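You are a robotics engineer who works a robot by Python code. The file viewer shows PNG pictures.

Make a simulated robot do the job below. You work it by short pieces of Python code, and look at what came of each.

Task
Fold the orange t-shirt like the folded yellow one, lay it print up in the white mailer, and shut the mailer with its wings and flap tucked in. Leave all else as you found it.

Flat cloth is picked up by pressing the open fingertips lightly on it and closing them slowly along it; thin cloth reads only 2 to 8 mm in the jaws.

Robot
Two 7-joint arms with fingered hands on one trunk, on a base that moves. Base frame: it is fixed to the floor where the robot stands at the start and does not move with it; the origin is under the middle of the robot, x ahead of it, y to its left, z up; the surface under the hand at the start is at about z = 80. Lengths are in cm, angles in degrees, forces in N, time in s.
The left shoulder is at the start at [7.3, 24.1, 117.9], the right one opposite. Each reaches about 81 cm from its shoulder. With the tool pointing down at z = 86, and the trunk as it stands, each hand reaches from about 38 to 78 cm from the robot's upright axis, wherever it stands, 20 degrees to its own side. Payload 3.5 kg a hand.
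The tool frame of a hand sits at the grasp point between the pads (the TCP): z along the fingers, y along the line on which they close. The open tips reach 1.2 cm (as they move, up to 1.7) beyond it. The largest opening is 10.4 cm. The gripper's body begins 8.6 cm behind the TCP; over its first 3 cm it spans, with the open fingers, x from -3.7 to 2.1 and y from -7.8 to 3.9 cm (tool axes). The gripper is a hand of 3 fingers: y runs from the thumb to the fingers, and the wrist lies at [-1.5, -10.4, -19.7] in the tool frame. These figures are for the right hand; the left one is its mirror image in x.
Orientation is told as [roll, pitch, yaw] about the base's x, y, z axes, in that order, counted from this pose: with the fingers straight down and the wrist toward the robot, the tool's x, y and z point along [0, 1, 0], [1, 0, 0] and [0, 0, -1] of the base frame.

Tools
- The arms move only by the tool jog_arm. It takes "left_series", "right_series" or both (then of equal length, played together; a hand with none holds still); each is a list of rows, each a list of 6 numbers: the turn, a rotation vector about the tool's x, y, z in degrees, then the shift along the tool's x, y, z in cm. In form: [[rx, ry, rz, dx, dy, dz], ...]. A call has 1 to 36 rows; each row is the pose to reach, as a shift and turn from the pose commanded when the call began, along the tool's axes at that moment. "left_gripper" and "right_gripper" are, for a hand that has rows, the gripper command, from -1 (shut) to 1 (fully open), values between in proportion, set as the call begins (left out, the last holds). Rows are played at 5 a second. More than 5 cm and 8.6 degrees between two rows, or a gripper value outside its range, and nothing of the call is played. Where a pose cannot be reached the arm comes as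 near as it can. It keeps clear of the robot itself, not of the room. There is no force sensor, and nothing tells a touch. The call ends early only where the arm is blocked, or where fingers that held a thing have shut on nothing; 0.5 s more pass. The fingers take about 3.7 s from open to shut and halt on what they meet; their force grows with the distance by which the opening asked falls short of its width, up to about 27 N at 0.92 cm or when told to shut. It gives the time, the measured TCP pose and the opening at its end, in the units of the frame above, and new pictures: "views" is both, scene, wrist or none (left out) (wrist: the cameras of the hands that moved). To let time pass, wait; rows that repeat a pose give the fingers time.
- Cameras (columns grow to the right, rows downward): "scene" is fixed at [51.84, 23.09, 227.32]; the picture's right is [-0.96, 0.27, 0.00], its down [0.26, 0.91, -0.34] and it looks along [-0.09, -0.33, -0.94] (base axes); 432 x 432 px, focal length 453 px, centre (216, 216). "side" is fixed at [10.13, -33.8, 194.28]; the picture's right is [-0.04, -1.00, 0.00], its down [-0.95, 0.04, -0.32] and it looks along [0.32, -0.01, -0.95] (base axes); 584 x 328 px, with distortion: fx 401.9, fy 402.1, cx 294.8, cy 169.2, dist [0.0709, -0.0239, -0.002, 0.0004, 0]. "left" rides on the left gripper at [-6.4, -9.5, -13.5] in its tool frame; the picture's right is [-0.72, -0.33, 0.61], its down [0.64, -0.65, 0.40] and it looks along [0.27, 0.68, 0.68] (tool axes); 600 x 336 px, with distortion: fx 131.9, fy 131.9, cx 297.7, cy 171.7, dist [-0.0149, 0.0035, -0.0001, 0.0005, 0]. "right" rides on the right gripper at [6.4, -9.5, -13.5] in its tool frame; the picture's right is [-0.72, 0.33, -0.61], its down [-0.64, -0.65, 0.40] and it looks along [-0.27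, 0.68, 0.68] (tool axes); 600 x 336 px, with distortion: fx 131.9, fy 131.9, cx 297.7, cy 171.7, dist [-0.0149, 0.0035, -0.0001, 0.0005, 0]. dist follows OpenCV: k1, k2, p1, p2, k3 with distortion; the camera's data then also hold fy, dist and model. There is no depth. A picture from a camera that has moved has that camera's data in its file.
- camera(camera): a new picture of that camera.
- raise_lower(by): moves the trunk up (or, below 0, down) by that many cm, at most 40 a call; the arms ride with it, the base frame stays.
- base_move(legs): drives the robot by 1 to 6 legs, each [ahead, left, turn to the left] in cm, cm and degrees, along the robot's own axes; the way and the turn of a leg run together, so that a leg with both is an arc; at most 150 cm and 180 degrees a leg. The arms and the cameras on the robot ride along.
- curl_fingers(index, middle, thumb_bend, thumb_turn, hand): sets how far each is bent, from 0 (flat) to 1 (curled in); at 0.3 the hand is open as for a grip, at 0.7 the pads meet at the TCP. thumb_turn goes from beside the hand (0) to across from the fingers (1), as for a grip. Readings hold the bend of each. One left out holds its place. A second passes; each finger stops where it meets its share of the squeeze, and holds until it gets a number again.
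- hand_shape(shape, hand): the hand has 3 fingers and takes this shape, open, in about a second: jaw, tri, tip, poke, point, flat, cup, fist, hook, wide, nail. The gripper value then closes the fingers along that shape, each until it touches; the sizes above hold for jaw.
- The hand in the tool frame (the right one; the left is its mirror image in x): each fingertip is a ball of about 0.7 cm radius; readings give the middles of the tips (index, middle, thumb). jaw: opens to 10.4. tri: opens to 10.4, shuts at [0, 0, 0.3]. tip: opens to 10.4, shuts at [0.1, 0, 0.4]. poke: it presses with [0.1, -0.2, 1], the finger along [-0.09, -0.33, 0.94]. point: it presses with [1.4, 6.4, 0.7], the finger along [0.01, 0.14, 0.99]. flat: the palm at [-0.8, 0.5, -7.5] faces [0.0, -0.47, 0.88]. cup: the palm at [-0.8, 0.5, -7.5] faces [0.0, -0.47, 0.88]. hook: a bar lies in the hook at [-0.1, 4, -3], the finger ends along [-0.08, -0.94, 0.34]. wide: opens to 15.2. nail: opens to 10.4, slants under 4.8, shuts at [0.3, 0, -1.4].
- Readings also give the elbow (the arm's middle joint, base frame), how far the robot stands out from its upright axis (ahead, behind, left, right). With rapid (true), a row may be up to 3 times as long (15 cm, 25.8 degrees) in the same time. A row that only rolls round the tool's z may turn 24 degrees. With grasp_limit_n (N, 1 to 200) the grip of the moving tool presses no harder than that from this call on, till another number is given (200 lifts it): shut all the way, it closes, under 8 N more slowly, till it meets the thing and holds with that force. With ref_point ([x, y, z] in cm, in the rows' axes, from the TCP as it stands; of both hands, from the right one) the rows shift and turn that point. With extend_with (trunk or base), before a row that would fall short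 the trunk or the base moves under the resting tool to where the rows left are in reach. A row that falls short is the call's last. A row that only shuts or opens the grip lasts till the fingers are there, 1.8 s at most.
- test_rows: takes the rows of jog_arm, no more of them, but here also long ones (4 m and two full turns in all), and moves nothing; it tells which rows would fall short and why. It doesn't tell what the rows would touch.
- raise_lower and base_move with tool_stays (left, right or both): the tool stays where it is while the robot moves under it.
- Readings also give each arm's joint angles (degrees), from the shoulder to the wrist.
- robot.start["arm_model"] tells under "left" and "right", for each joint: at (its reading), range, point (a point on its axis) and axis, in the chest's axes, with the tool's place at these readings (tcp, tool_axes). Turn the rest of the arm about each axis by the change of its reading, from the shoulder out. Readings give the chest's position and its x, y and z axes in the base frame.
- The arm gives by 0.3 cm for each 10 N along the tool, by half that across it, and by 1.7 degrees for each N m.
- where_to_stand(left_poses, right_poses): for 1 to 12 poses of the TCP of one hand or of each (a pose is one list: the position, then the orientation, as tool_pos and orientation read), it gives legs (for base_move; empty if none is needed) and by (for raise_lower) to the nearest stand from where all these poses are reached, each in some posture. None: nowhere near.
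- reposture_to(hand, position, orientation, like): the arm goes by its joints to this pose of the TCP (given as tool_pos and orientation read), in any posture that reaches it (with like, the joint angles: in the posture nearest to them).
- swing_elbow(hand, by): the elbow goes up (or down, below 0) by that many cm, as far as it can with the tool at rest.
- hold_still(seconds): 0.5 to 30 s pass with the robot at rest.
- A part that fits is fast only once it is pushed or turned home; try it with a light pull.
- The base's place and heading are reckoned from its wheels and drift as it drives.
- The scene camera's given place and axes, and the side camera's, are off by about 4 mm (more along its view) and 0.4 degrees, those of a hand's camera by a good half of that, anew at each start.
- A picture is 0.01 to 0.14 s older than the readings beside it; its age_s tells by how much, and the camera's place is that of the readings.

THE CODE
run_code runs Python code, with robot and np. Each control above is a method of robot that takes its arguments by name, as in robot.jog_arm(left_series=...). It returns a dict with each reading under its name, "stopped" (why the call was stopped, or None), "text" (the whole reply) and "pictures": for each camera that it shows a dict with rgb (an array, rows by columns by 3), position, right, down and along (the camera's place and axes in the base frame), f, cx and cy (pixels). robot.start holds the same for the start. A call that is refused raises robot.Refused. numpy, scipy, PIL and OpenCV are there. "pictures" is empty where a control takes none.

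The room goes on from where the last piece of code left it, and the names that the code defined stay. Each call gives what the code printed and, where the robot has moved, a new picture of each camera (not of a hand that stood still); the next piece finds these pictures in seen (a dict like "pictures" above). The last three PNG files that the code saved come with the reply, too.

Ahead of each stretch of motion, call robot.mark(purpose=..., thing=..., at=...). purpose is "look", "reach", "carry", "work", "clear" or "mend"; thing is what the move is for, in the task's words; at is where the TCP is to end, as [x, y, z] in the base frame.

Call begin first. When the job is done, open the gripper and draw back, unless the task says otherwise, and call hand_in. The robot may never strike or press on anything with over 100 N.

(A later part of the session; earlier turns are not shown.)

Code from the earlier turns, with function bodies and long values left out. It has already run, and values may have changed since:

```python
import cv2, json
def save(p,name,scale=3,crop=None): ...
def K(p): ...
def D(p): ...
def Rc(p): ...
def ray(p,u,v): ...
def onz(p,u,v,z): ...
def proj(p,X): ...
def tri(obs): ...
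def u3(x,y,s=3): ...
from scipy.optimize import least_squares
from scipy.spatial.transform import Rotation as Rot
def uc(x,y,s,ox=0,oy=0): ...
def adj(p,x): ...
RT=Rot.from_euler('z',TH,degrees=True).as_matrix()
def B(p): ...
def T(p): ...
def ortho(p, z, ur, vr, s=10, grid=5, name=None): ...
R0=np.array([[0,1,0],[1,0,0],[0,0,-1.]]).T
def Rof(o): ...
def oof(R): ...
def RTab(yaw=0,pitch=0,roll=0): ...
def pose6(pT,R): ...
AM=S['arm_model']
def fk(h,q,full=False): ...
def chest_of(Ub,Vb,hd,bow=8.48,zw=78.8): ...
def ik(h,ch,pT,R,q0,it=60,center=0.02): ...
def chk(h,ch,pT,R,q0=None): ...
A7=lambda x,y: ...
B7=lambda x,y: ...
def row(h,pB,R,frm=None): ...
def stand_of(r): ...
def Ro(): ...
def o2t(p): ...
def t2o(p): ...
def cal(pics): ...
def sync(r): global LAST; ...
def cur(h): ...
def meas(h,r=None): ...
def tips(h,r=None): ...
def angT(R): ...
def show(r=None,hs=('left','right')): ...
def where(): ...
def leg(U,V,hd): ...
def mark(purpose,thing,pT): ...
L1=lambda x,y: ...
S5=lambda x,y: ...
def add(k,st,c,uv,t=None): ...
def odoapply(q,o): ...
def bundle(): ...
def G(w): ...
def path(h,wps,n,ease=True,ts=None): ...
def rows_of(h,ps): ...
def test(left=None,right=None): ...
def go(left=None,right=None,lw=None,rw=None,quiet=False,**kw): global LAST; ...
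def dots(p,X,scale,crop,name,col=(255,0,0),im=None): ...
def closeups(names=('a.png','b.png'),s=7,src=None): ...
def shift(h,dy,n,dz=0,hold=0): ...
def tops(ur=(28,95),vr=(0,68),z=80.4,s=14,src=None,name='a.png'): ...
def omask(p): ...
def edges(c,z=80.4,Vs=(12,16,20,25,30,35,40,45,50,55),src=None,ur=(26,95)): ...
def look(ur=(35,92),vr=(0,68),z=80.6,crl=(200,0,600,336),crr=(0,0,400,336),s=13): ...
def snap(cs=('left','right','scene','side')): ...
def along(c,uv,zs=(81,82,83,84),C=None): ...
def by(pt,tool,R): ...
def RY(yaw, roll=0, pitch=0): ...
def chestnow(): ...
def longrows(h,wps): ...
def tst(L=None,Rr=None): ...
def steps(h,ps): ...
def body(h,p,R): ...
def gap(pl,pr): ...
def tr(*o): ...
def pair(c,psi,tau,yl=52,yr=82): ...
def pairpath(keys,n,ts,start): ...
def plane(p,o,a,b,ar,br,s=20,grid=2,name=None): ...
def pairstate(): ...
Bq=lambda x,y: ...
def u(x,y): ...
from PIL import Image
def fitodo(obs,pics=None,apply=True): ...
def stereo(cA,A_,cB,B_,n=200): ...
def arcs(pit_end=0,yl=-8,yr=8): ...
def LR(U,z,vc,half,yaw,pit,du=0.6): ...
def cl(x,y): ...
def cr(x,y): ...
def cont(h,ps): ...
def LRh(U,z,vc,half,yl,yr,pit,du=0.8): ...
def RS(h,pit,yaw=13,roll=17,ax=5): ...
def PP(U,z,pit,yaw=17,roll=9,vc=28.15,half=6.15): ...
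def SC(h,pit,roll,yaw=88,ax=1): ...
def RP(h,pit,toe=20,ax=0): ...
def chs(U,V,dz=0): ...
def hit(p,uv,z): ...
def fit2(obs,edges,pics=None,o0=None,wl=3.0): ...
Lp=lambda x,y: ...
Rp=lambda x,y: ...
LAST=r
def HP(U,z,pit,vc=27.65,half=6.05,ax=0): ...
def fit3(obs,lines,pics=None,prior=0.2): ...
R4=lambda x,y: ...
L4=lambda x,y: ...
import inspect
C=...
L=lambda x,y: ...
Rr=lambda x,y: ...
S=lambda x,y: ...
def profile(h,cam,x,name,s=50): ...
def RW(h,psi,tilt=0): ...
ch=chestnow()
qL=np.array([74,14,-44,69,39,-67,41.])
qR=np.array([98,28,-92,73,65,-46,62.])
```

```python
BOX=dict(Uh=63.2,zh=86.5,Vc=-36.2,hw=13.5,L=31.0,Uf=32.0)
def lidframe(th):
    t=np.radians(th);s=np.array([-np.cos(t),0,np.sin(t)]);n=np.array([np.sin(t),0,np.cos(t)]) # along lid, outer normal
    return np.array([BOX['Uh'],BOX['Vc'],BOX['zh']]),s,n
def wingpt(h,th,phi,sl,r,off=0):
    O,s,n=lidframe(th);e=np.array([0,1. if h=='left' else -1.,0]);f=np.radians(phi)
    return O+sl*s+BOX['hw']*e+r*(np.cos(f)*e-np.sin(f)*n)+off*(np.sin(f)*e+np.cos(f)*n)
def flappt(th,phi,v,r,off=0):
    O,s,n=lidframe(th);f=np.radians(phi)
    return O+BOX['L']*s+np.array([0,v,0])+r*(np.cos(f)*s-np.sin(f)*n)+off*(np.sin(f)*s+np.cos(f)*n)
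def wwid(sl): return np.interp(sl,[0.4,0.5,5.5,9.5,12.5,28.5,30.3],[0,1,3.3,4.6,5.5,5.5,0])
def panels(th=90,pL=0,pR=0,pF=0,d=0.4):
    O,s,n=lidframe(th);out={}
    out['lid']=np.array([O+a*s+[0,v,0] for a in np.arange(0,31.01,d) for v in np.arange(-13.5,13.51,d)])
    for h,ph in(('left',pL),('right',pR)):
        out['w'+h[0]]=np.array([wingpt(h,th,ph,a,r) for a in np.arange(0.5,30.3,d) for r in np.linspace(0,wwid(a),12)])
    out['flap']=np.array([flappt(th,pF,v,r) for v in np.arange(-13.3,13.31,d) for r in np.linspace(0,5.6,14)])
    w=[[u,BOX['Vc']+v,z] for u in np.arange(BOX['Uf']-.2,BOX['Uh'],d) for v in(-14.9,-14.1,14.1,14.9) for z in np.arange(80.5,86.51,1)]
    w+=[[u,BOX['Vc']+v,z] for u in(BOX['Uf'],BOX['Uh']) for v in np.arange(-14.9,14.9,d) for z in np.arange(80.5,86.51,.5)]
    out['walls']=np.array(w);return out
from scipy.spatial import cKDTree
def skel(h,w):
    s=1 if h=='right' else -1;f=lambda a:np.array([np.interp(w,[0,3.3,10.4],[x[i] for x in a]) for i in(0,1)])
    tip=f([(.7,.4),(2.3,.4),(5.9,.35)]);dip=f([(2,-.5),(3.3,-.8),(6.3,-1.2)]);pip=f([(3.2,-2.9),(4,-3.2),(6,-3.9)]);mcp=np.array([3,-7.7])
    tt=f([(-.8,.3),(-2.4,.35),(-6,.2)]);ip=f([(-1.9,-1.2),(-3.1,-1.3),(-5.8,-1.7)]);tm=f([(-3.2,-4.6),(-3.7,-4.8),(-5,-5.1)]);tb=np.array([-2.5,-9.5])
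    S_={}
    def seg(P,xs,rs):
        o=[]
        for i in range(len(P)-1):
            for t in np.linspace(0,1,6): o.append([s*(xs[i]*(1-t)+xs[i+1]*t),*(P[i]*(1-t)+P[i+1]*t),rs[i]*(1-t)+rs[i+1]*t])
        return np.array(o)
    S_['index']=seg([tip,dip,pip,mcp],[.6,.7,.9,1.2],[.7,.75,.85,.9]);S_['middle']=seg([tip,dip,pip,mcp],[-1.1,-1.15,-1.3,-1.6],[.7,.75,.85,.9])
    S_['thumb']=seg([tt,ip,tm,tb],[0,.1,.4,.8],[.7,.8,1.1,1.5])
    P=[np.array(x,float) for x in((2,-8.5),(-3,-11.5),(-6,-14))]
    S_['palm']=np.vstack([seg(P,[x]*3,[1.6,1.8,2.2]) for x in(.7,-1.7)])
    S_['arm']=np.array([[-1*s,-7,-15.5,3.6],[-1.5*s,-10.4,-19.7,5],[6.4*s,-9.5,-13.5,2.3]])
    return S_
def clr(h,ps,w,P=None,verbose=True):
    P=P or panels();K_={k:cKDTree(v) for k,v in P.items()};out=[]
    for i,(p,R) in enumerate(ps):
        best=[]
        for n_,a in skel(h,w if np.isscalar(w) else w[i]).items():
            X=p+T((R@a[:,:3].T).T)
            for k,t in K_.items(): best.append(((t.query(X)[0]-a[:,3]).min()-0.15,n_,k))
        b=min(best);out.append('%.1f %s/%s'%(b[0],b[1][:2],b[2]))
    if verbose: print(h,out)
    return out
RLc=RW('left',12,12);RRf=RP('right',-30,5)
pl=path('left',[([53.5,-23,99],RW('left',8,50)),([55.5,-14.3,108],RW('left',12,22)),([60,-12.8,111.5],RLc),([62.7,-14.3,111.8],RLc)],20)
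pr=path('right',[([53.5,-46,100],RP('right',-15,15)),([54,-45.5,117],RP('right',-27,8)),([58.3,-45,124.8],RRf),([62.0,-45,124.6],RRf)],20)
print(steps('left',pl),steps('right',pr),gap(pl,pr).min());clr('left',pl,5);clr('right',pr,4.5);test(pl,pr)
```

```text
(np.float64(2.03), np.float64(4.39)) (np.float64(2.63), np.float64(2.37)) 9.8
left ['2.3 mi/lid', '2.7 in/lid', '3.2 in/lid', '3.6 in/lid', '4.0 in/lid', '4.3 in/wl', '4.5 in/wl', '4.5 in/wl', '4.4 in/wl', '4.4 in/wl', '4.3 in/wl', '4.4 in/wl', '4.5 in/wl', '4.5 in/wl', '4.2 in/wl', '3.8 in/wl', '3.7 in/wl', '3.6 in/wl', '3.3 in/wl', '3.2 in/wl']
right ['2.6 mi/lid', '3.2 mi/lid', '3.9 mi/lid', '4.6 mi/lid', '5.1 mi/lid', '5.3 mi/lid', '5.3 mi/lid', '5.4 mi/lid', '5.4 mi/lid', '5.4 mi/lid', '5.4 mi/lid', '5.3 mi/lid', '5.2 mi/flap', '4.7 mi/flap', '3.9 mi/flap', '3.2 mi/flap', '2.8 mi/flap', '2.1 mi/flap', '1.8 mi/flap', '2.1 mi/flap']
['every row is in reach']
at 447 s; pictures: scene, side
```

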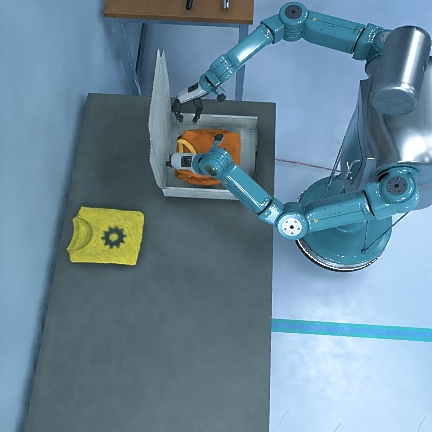

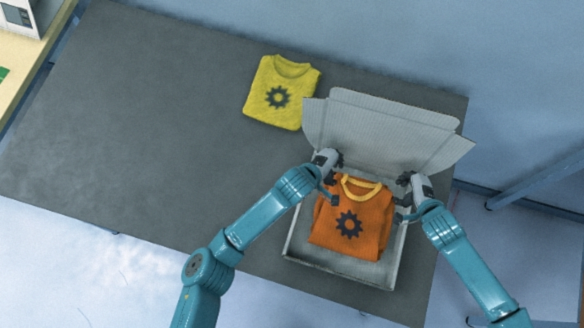

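```python
mark('reach','lid and flap of the mailer',[62.2,-45,120.9])
r=go(pl,pr,lw=5,rw=4.5)
seen=snap(); C=cal(seen)
save(seen['left'],'left.png',2,None);save(seen['right'],'right.png',2,None)
tops((15,70),(-60,-12),82,14,name='tops.png')
```

```text
t 452.0 stopped None chest z 112.46
left at [ 62.64 -14.38 111.85] rpy [-77.8   0.2  11.9] lag [-0.06 -0.08  0.05] w 4.98 bend [0.51, 0.51, 0.5, 1.0] elbow [ 22.  -4. 107.] q [ 86.  18.  -8.  37.  78. -60.  24.]
    tips tool [[-0.59, 3.19, 0.46], [1.17, 3.18, 0.42], [0.03, -3.41, 0.27]] table [[65.88, -14.28, 112.32], [65.78, -13.88, 110.61], [59.36, -15.33, 111.78]]
right at [ 61.97 -45.12 124.53] rpy [  5.2 -29.7   0. ] lag [-0.03 -0.12 -0.07] w 4.32 bend [0.53, 0.52, 0.54, 1.0] elbow [ 22. -63. 125.] q [126.   9. -84.  46.  62. -58.  44.]
    tips tool [[0.61, 2.86, 0.36], [-1.04, 2.97, 0.45], [0.06, -3.11, 0.3]] table [[64.61, -44.48, 125.68], [64.82, -46.11, 125.53], [59.42, -45.03, 122.73]]
at 452 s; pictures: scene, right, left, side, left.png, right.png, tops.png
```

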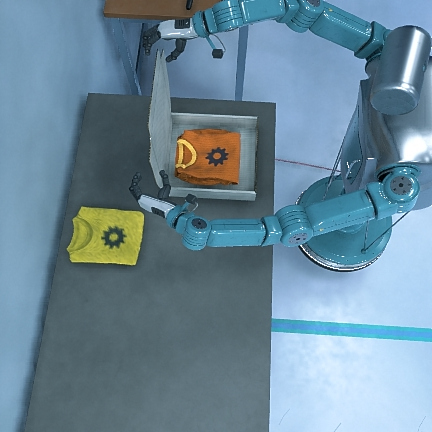

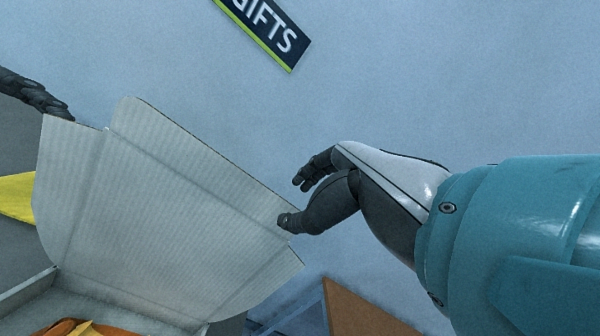

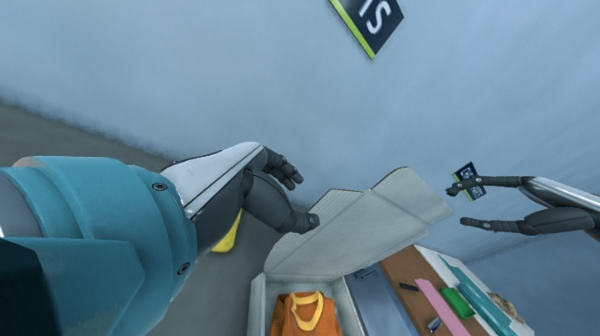

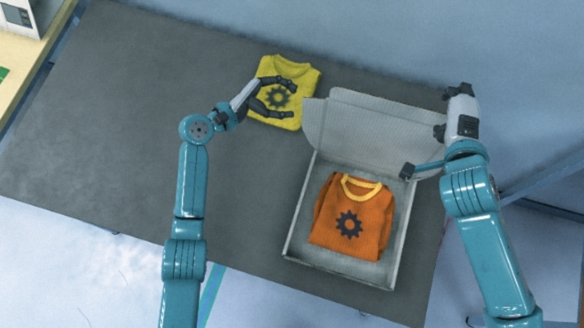

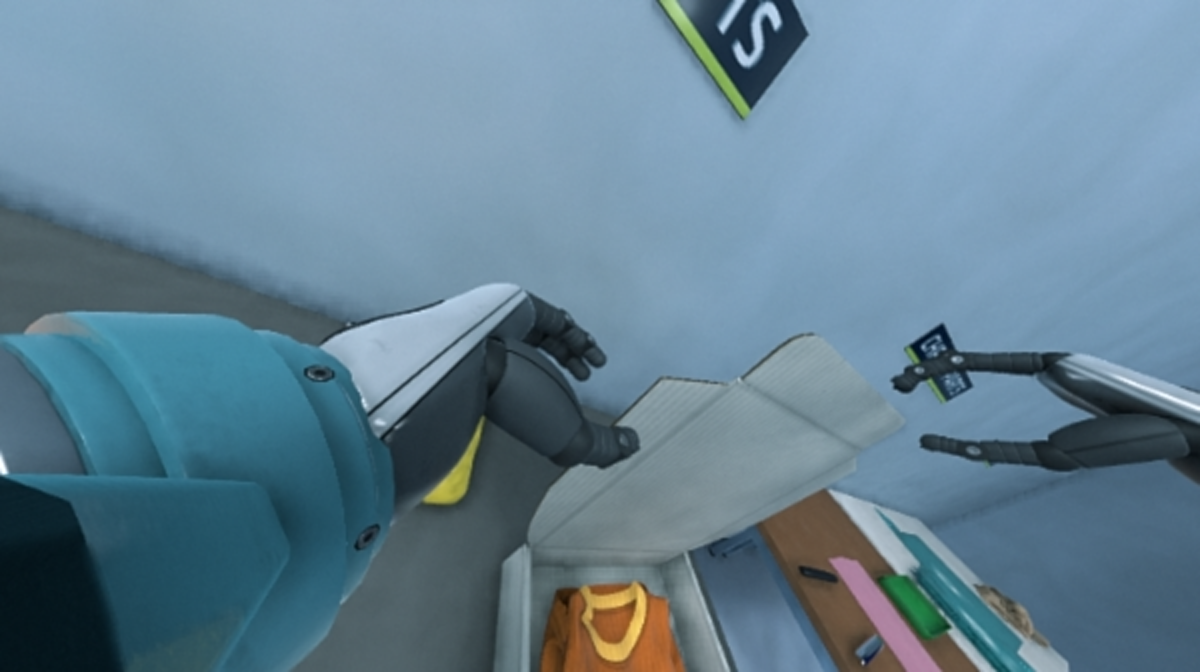

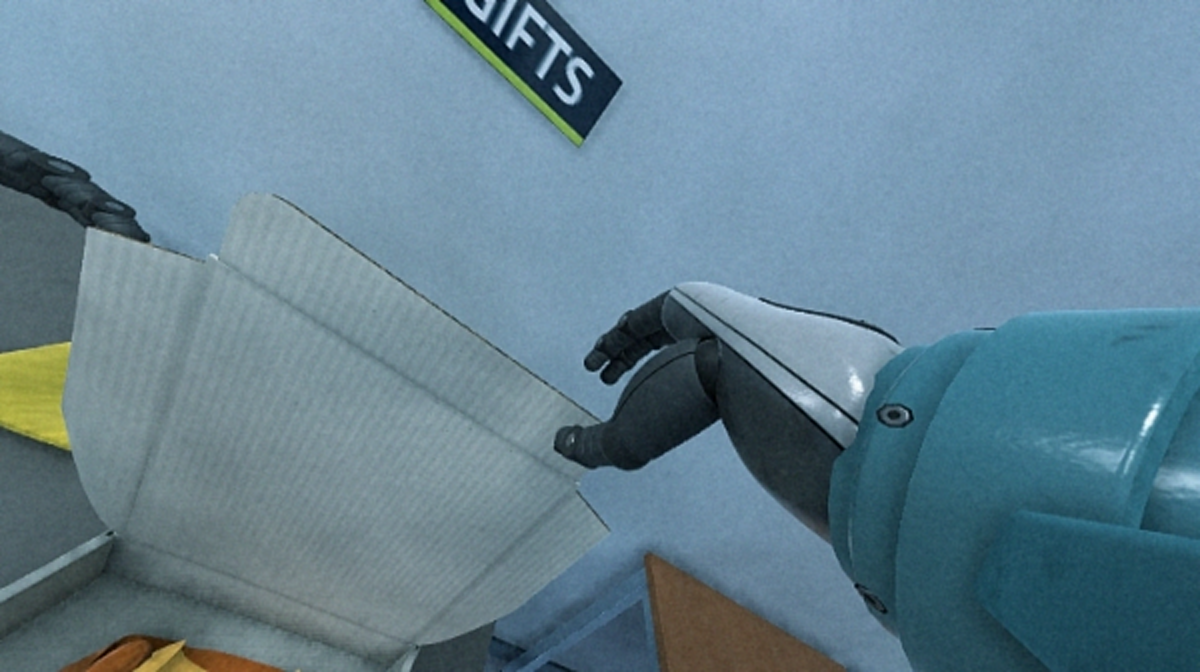

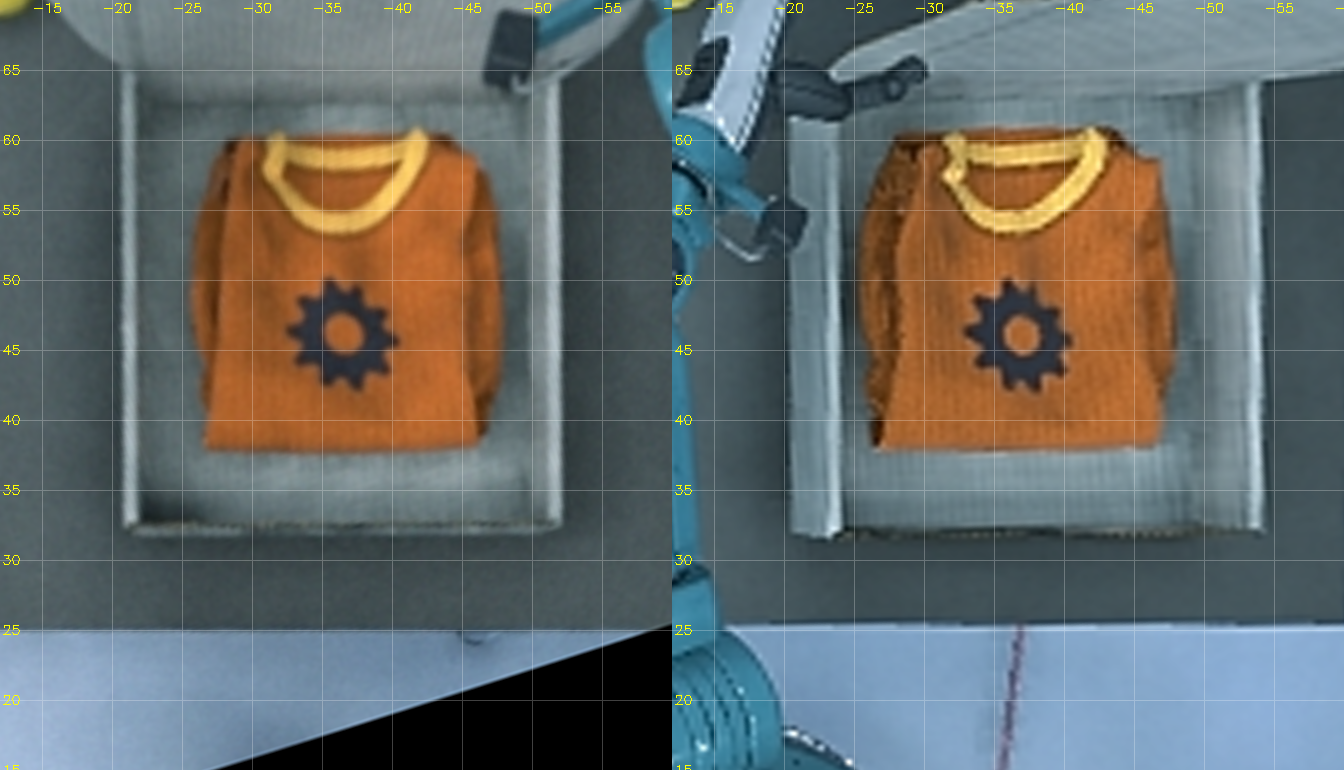

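```python
L=lambda x,y:('left',uc(x,y,2,0,0));Rr=lambda x,y:('right',uc(x,y,2,0,0))
print('wingL tip',tr(L(661,377),Rr(86,227)))
print('lidL notch',tr(L(738,379),Rr(214,256)))
print('wingR tip',tr(L(856,470),Rr(610,531)))
print('hinge L',tr(L(528,544),Rr(112,531)))
print('hinge R',tr(L(686,552),Rr(415,646)))
def outline(th=90,pL=0,pR=0,pF=0):
    O,s,n=lidframe(th);X=[]
    for h,ph in(('left',pL),('right',pR)):
        X+=[wingpt(h,th,ph,a,wwid(a)) for a in list(np.arange(0.5,28.6,2))+[29,29.6]]+[wingpt(h,th,ph,a,0) for a in np.arange(0,31,2)]
    X+=[flappt(th,pF,v,r) for v in np.linspace(-13.3,13.3,15) for r in(0,5.6)]+[flappt(th,pF,v,r) for v in(-13.3,13.3) for r in(1.4,2.8,4.2)]
    X+=[[BOX['Uf'],BOX['Vc']+v,86.5] for v in np.linspace(-14.9,14.9,9)]+[[u,BOX['Vc']+v,86.5] for v in(-14.1,14.1) for u in np.linspace(BOX['Uf'],BOX['Uh'],9)]
    return np.array(X)
dots(C['left'],outline(),4,(230,130,500,336),'left.png');dots(C['right'],outline(),3,(0,80,340,336),'right.png')
```

```text
wingL tip (array([ 62.64, -16.88, 114.73]), [0.08, 0.08])
lidL notch (array([ 62.77, -22.53, 117.35]), [0.01, 0.01])
wingR tip (array([ 62.92, -55.43, 114.79]), [0.03, 0.03])
hinge L (array([ 62.6 , -21.54,  86.81]), [0.15, 0.15])
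hinge R (array([ 62.51, -50.5 ,  86.9 ]), [0.07, 0.07])
Traceback (most recent call last):
  File "code189", line 14, in <module>
    dots(C['left'],outline(),4,(230,130,500,336),'left.png');dots(C['right'],outline(),3,(0,80,340,336),'right.png')
                                                             ~~~~^^^^^^^^^^^^^^^^^^^^^^^^^^^^^^^^^^^^^^^^^^^^^^^^^^^
  File "code17", line 6, in dots
    for u,w in proj(p,B(X)): cv2.circle(I,(int((u+.5-crop[0])*scale),int((w+.5-crop[1])*scale)),3,col,-1)
                             ~~~~~~~~~~^^^^^^^^^^^^^^^^^^^^^^^^^^^^^^^^^^^^^^^^^^^^^^^^^^^^^^^^^^^^^^^^^^
cv2.error: OpenCV(4.12.0) :-1: error: (-5:Bad argument) in function 'circle'
> Overload resolution failed:
>  - Can't parse 'center'. Sequence item with index 0 has a wrong type
>  - Can't parse 'center'. Sequence item with index 0 has a wrong type
at 452 s; pictures: left.png
```

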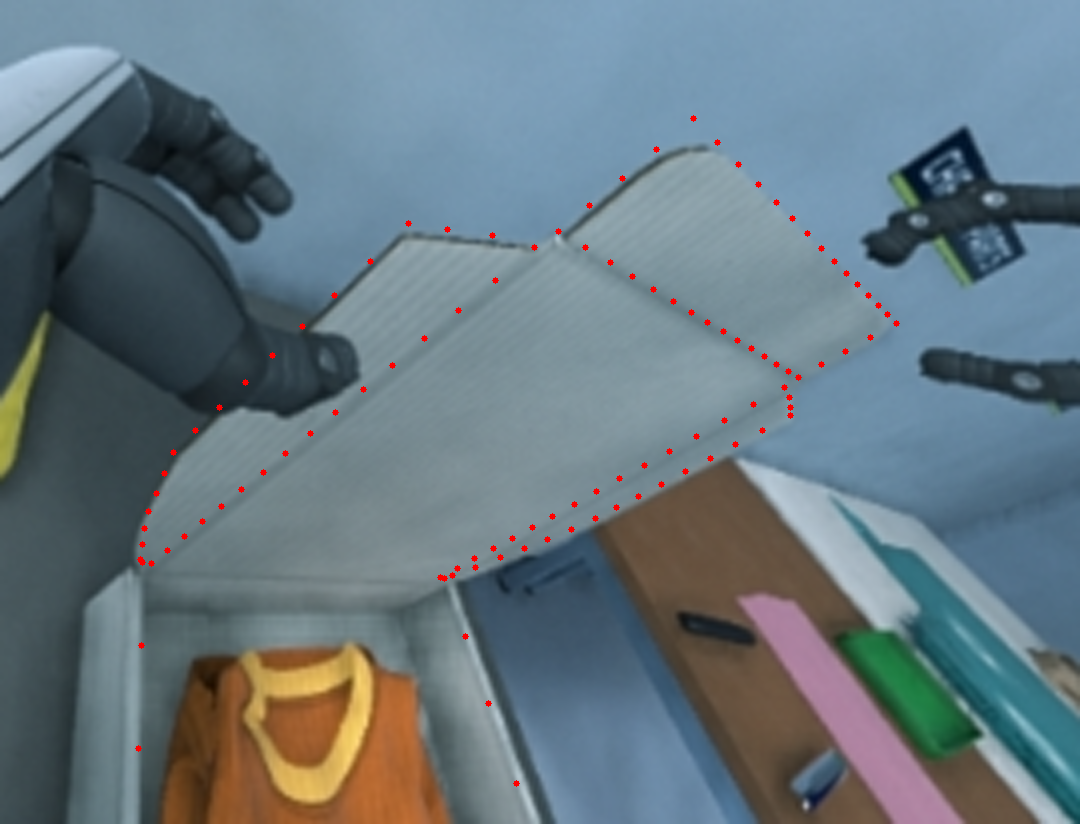

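```python
BOX.update(Uh=62.85,zh=86.45,Vc=-36.15,hw=13.6,L=30.95,Uf=31.65)
def wwid(sl): return np.interp(sl,[0.4,0.5,5.5,9.5,12.5,28.4,30.3],[0,1,3.3,4.6,5.6,5.6,0])
ftip=[-0.2,2.92,0.4]
vf=-44.5-BOX['Vc']
pl=path('left',[([62.8,-22.3,110.8],RLc)],8)
pr=path('right',[by(flappt(90,0,vf,4.6,1.5),ftip,RRf)],8)
clr('left',pl,5);clr('right',pr,4.4)
if test(pl,pr):
    r=go(pl,pr,quiet=True)
    mark('work','front flap of the mailer',by(flappt(90,120,vf,4.0,0.85),ftip,RRf)[0])
    r=go([cur('left')],None,lw=0,grasp_limit_n=10)
    seen=snap(); C=cal(seen)
    save(seen['left'],'left.png',2,None);save(seen['right'],'right.png',2,None)
```

```text
left ['2.6 th/wl', '2.4 th/wl', '2.2 mi/wl', '2.2 mi/wl', '2.2 mi/wl', '2.2 mi/wl', '1.7 in/wl', '1.3 pa/wl']
right ['2.1 mi/flap', '1.7 mi/flap', '1.3 mi/flap', '1.0 in/flap', '0.7 in/flap', '0.7 in/flap', '0.6 in/flap', '0.6 in/flap']
['every row is in reach']
t 456.8 stopped None chest z 112.39
left at [ 62.69 -22.38 110.84] rpy [-77.8   0.2  11.9] lag [-0.11 -0.08  0.04] w 0.0 bend [0.71, 0.71, 0.67, 1.0] elbow [ 22.  -7. 104.] q [ 80.  13. -12.  49.  71. -54.  36.]
    tips tool [[-0.58, 0.28, 0.44], [1.04, 0.3, 0.35], [-0.06, -1.15, 0.25]] table [[63.08, -22.86, 111.31], [63.01, -22.44, 109.75], [61.62, -22.87, 110.85]]
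at 457 s; pictures: scene, right, left, side, left.png, right.png
```

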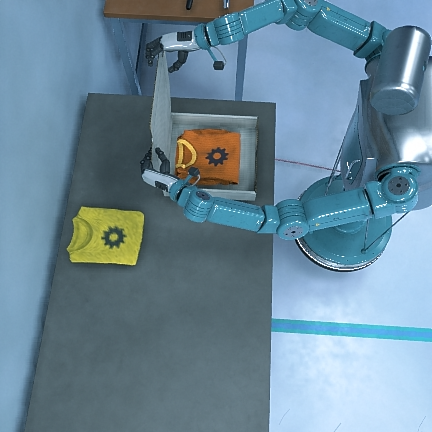

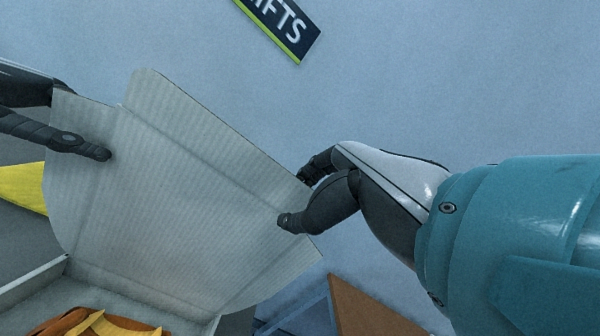

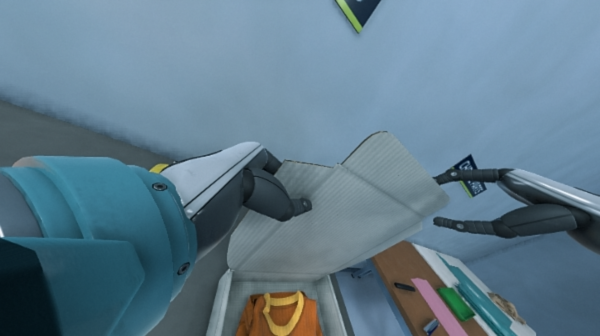

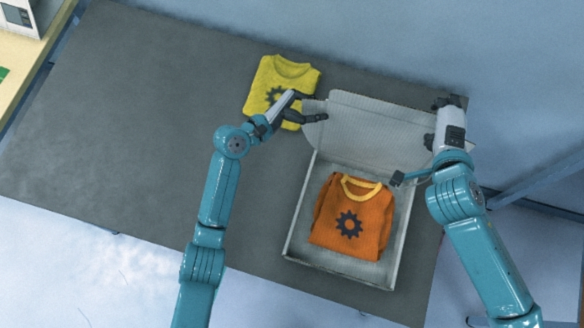

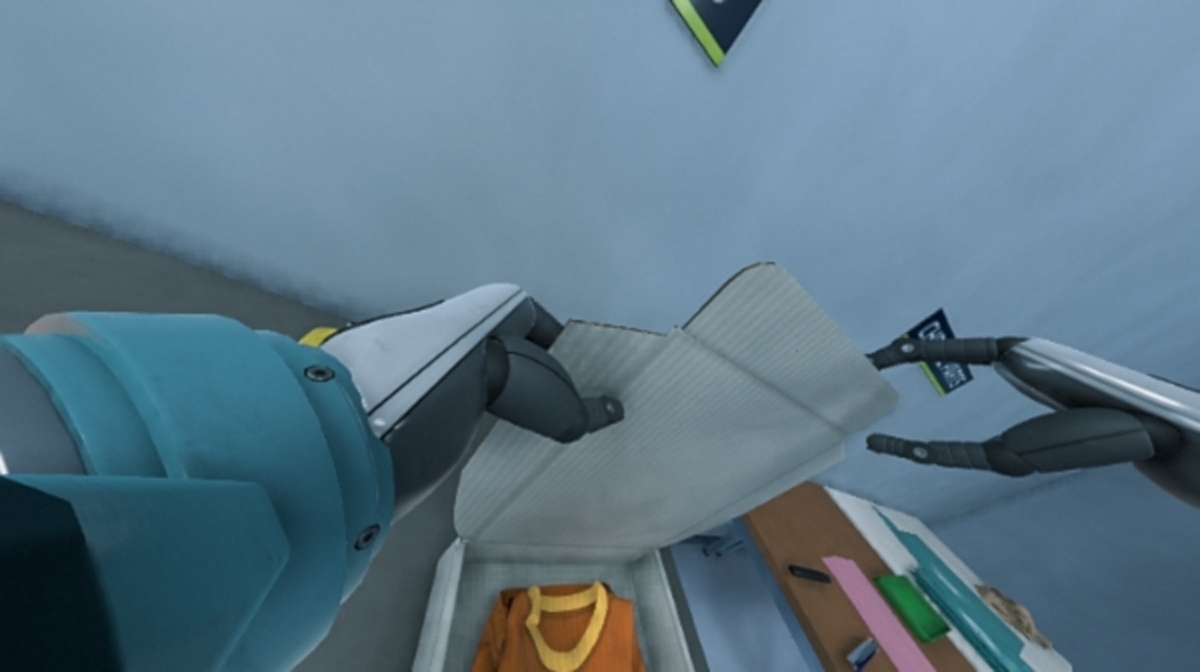

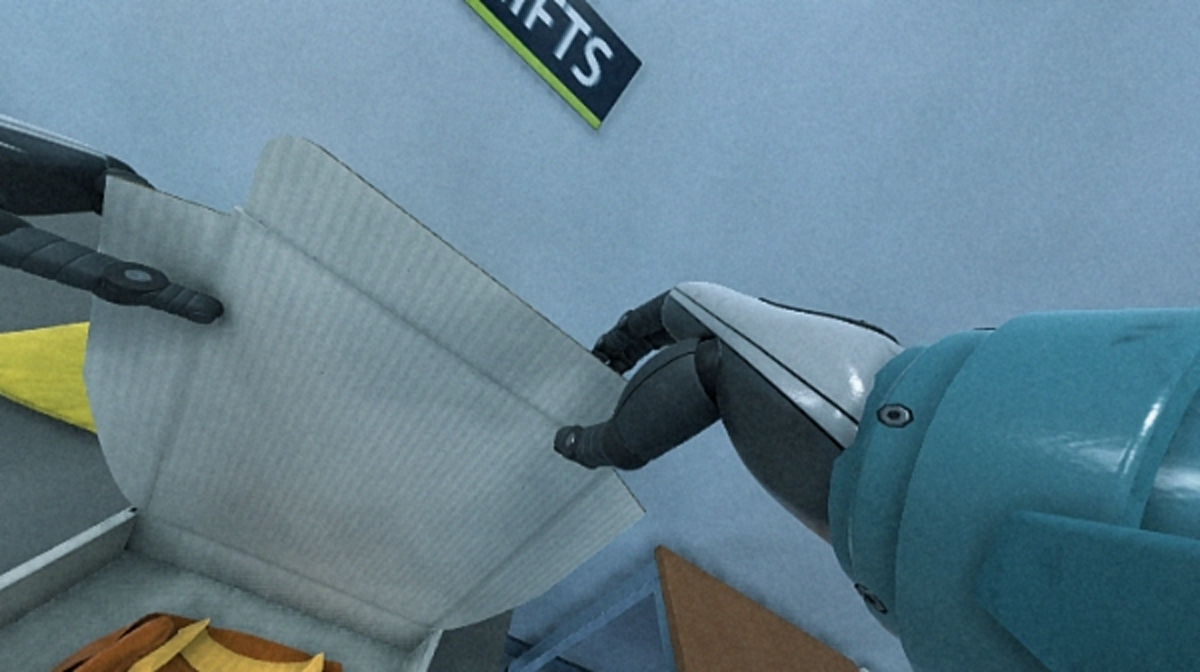

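```python
print('wingL tip',tr(L(569,319),Rr(106,174)))
print('lidL notch',tr(L(677,327),Rr(239,208)))
print('wingR tip',tr(L(843,459),Rr(646,514)))
thl=88.9
W=[by(flappt(thl,ph,vf,4.6-0.6*ph/120,0.85),ftip,RRf) for ph in(10,35,60,85,105,120)]
pr=path('right',W,12);print(steps('right',pr))
if test(None,pr):
    r=go(None,pr)
    seen=snap(); C=cal(seen)
    save(seen['left'],'left.png',2,None);save(seen['right'],'right.png',2,None)
```

```text
wingL tip (array([ 62.12, -16.94, 114.83]), [0.03, 0.03])
lidL notch (array([ 62.33, -22.45, 117.35]), [0.08, 0.08])
wingR tip (array([ 62.69, -55.91, 114.51]), [0.01, 0.01])
(np.float64(1.09), np.float64(0.0))
['every row is in reach']
t 459.7 stopped None chest z 112.3
right at [ 55.59 -44.58 115.17] rpy [  5.  -29.8  -0.1] lag [-0.07 -0.24  0.21] w 4.35 bend [0.53, 0.52, 0.53, 1.0] elbow [ 22. -71. 122.] q [122.  25. -91.  85.  48. -65.  73.]
    tips tool [[0.64, 2.81, 0.46], [-1.04, 2.97, 0.45], [0.06, -3.11, 0.3]] table [[58.23, -43.9, 116.22], [58.43, -45.58, 116.18], [53.04, -44.49, 113.37]]
at 460 s; pictures: scene, right, side, left.png, right.png
```

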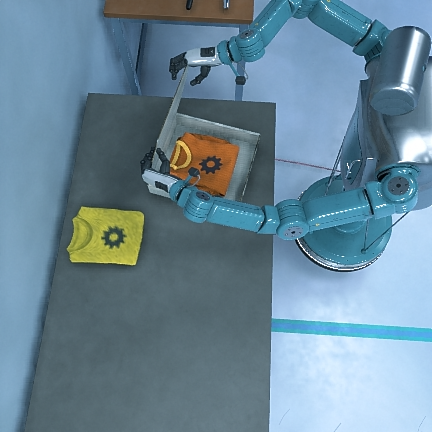

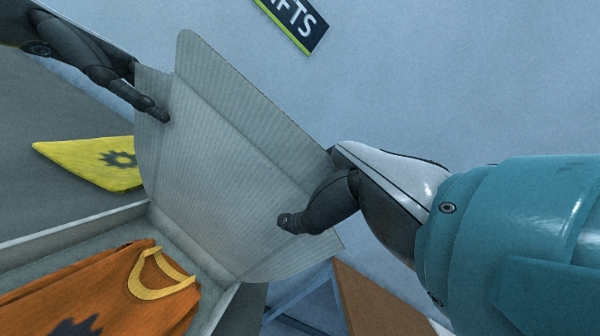

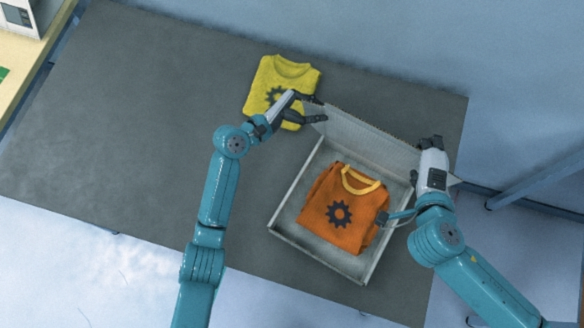

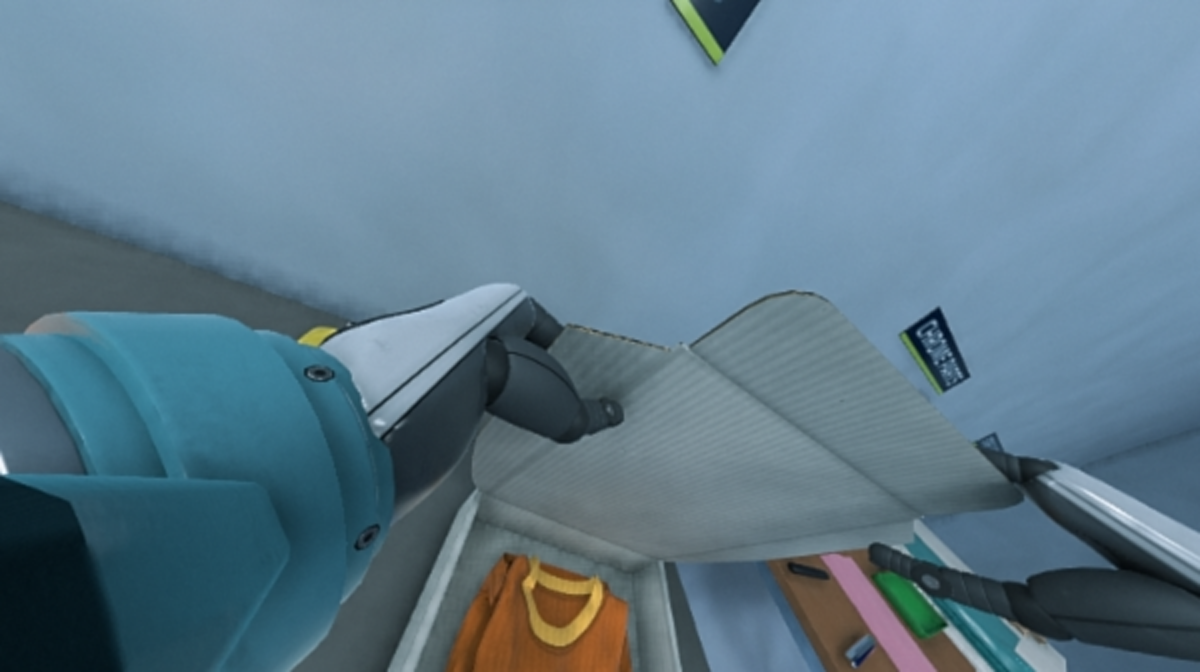

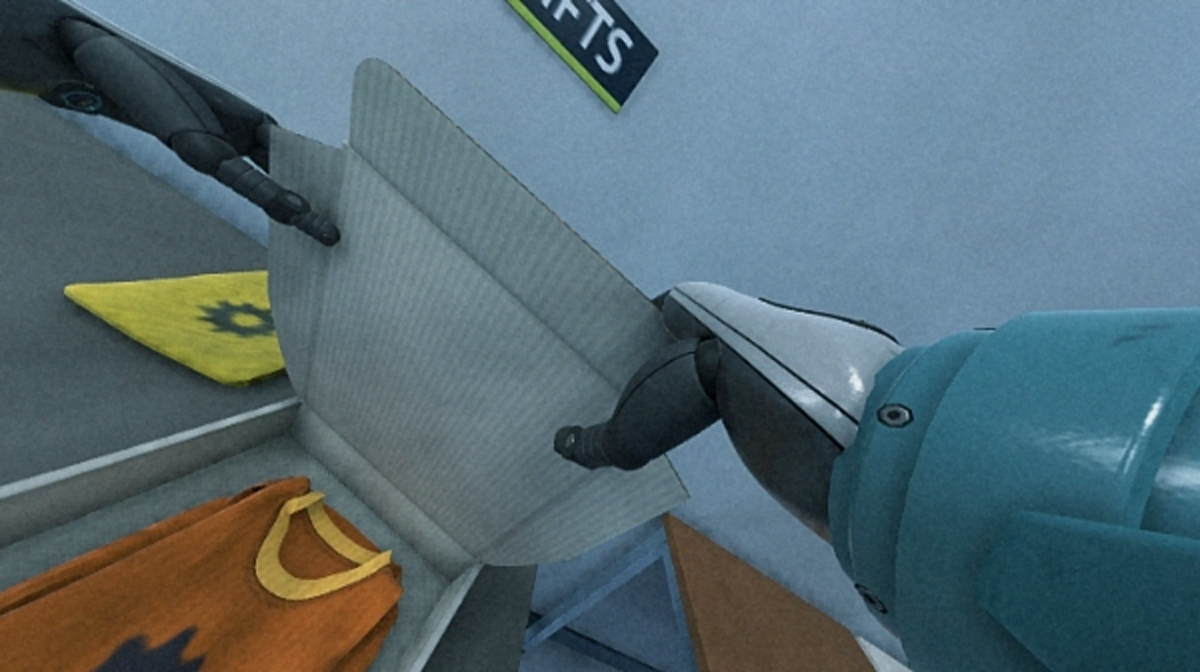

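```python
def cal2(pics):
    o=cal(pics)
    for c in('scene','side'):
        if c in o: o[c]['position']=np.array(o[c]['position'])+B(np.array([-0.45,0,0]))
    return o
def look2():
    global seen,C
    seen=snap();C=cal2(seen)
C=cal2(seen)
ST=dict(U=62.85,V=-36.15,yaw=0.,th=90.,pL=0.,pR=0.,pF=0.)
def bw(X,st=None):
    """model point (BOX frame) -> table frame; U,V = hinge centre"""
    st=st or ST;O=np.array([BOX['Uh'],BOX['Vc'],0]);Rz=Rot.from_euler('z',st['yaw'],degrees=True).as_matrix()
    return (np.array(X,float)-O)@Rz.T+np.array([st['U'],st['V'],0])
def bR(R,st=None):
    st=st or ST;return RT@Rot.from_euler('z',st['yaw'],degrees=True).as_matrix()@RT.T@R
def kp(st):
    th=st['th'];Vc=BOX['Vc']
    d=dict(bfl=[BOX['Uf']-.3,Vc+14.9,86.5],bfr=[BOX['Uf']-.3,Vc-14.9,86.5],hL=[BOX['Uh']-.25,Vc+14.55,86.7],hR=[BOX['Uh']-.25,Vc-14.55,86.7],
      wL=wingpt('left',th,st['pL'],28.35,5.65),wR=wingpt('right',th,st['pR'],28.35,5.65),nL=flappt(th,0,13.65,0),nR=flappt(th,0,-13.65,0),
      fL=flappt(th,st['pF'],11.5,5.6),fR=flappt(th,st['pF'],-11.5,5.6),wL2=wingpt('left',th,st['pL'],13,5.65),wR2=wingpt('right',th,st['pR'],13,5.65))
    return {k:bw(v,st) for k,v in d.items()}
def fitbox(obs,lines=(),free=('U','V','yaw','th','pL','pR','pF')):
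    def f(x):
        st=dict(ST);st.update(zip(free,x));K_=kp(st);r=[]
        for n,(c,uv) in obs: r+=list(proj(C[c],B(K_[n][None]))[0]-uv)
        for (a,b),(c,uv) in lines:
            q=proj(C[c],B(K_[a]+np.linspace(-.1,1.1,60)[:,None]*(K_[b]-K_[a])));i=min(np.argmin(np.linalg.norm(q-uv,axis=1)),58);t=q[i+1]-q[i];t/=np.linalg.norm(t)
            r.append(t[0]*(uv[1]-q[i][1])-t[1]*(uv[0]-q[i][0]))
        return np.array(r+list(0.003*(x-x0)))
    x0=np.array([ST[k] for k in free]);s=least_squares(f,x0,loss='soft_l1');ST.update(zip(free,s.x))
    print({k:round(float(v),2) for k,v in ST.items()},'res',s.fun[:-len(free)].round(1))
def overlay(cam,scale,crop,name):
    X=bw(outline(ST['th'],ST['pL'],ST['pR'],ST['pF']));p=C[cam];d=B(X)-p['position'];ok=(d@p['along'])/np.linalg.norm(d,axis=1)>0.35
    dots(p,X[ok],scale,crop,name)
save(seen['side'],'side.png',5,(250,70,490,310));save(seen['scene'],'scene.png',6,(130,40,290,220))
```

```text
at 460 s; pictures: side.png, scene.png
```

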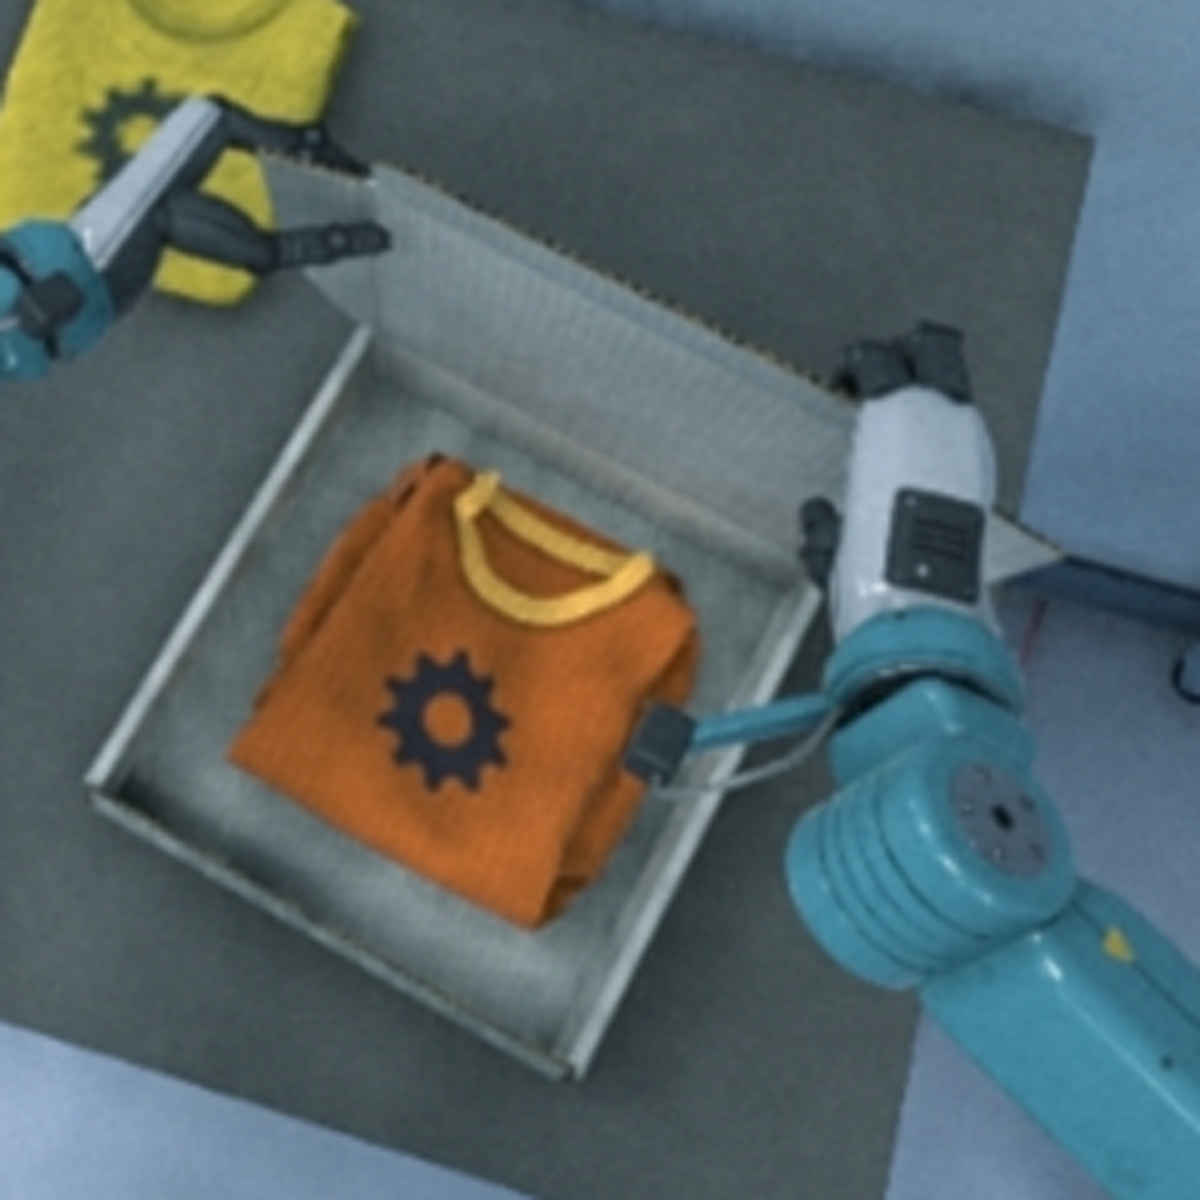

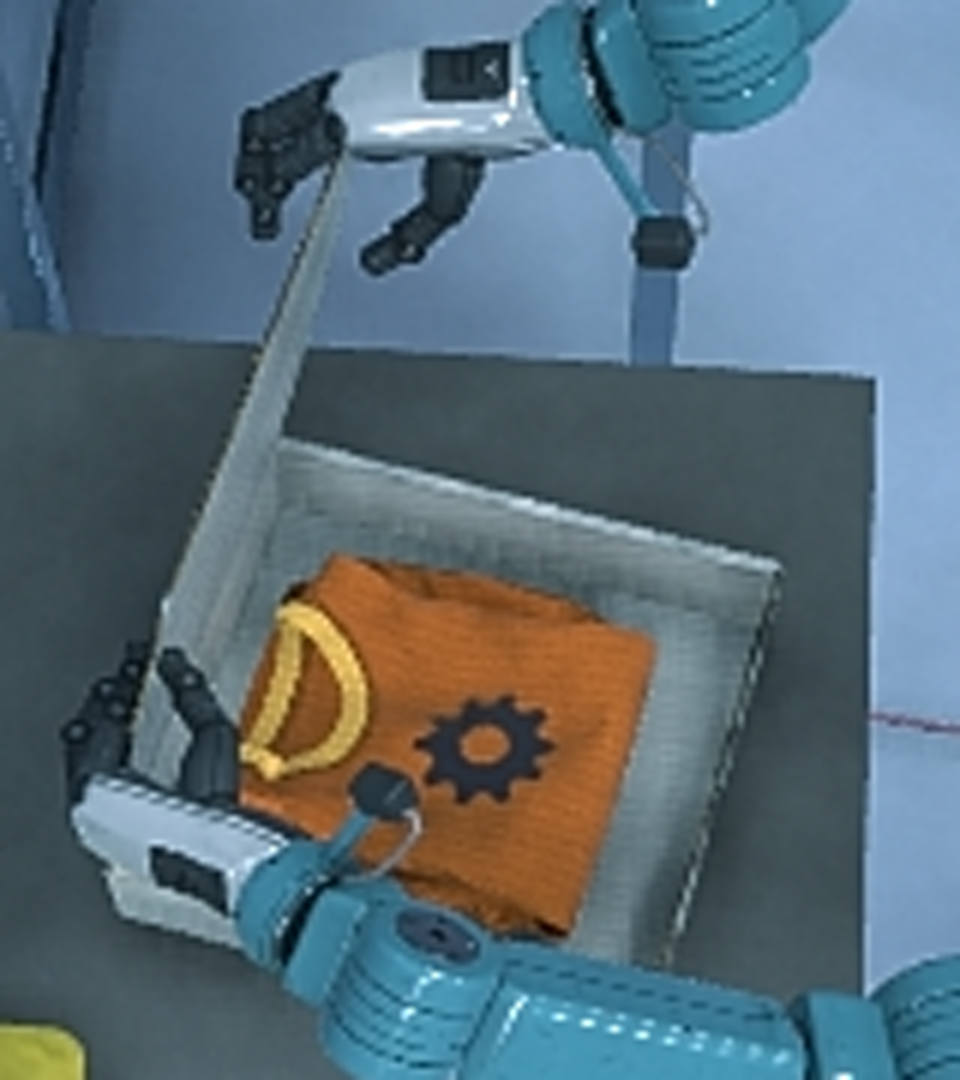

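```python
S=lambda x,y:('side',uc(x,y,5,250,70));Sc=lambda x,y:('scene',uc(x,y,6,130,40))
fitbox([('bfl',S(84,787)),('bfr',S(582,1082)),('bfr',Sc(781,567)),('hL',S(366,326)),('hR',Sc(282,440)),('hL',L(477,490)),('hR',L(661,562)),('hL',Rr(298,400)),('hR',Rr(479,565)),
 ('wL',L(566,324)),('wL',Rr(270,125)),('wL',S(259,150)),('wR',Rr(691,497)),('wR',S(1068,555)),('nL',L(686,346)),('nL',Rr(346,145))],
 [(('fL','fR'),L(880,355)),(('fL','fR'),L(960,432)),(('fL','fR'),Rr(440,112)),(('fL','fR'),Rr(640,296)),(('fL','fR'),S(600,268))])
overlay('left',3,(200,100,560,336),'left.png');overlay('right',3,(0,0,380,336),'right.png')
show()
```

```text
{'U': 64.09, 'V': -36.86, 'yaw': -12.78, 'th': 78.31, 'pL': 4.57, 'pR': 1.94, 'pF': 1.69} res [ 0.4  2.3 -0.2  1.6  1.9 -1.   1.   2.5  0.7 -0.6  1.2  2.5  1.1  0.5  0.8  0.9  1.  -0.6 -3.7 -0.1  0.2  2.9 -0.8  0.5 -2.  -0.7 -0.2  0.8 -4.6 -1.1 -1.7
  1.3 -0.5 -0.4 -3.5  0.1  0.5]
t 459.7 stopped None chest z 112.3
left at [ 62.63 -22.37 110.79] rpy [-77.8   0.2  11.6] lag [-0.17 -0.07 -0.01] w 0.0 bend [0.71, 0.7, 0.67, 1.0] elbow [ 22.  -7. 104.] q [ 80.  13. -12.  49.  71. -54.  35.]
    tips tool [[-0.69, -0.05, 0.28], [1.07, 0.43, 0.52], [0.09, -1.16, 0.24]] table [[62.67, -22.79, 111.41], [63.1, -22.56, 109.63], [61.53, -22.81, 110.66]]
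right at [ 55.59 -44.58 115.17] rpy [  5.  -29.8  -0.1] lag [-0.07 -0.24  0.21] w 4.35 bend [0.53, 0.52, 0.53, 1.0] elbow [ 22. -71. 122.] q [122.  25. -91.  85.  48. -65.  73.]
    tips tool [[0.64, 2.81, 0.46], [-1.04, 2.97, 0.45], [0.06, -3.11, 0.3]] table [[58.23, -43.9, 116.22], [58.43, -45.58, 116.18], [53.04, -44.49, 113.37]]
at 460 s; pictures: left.png, right.png
```

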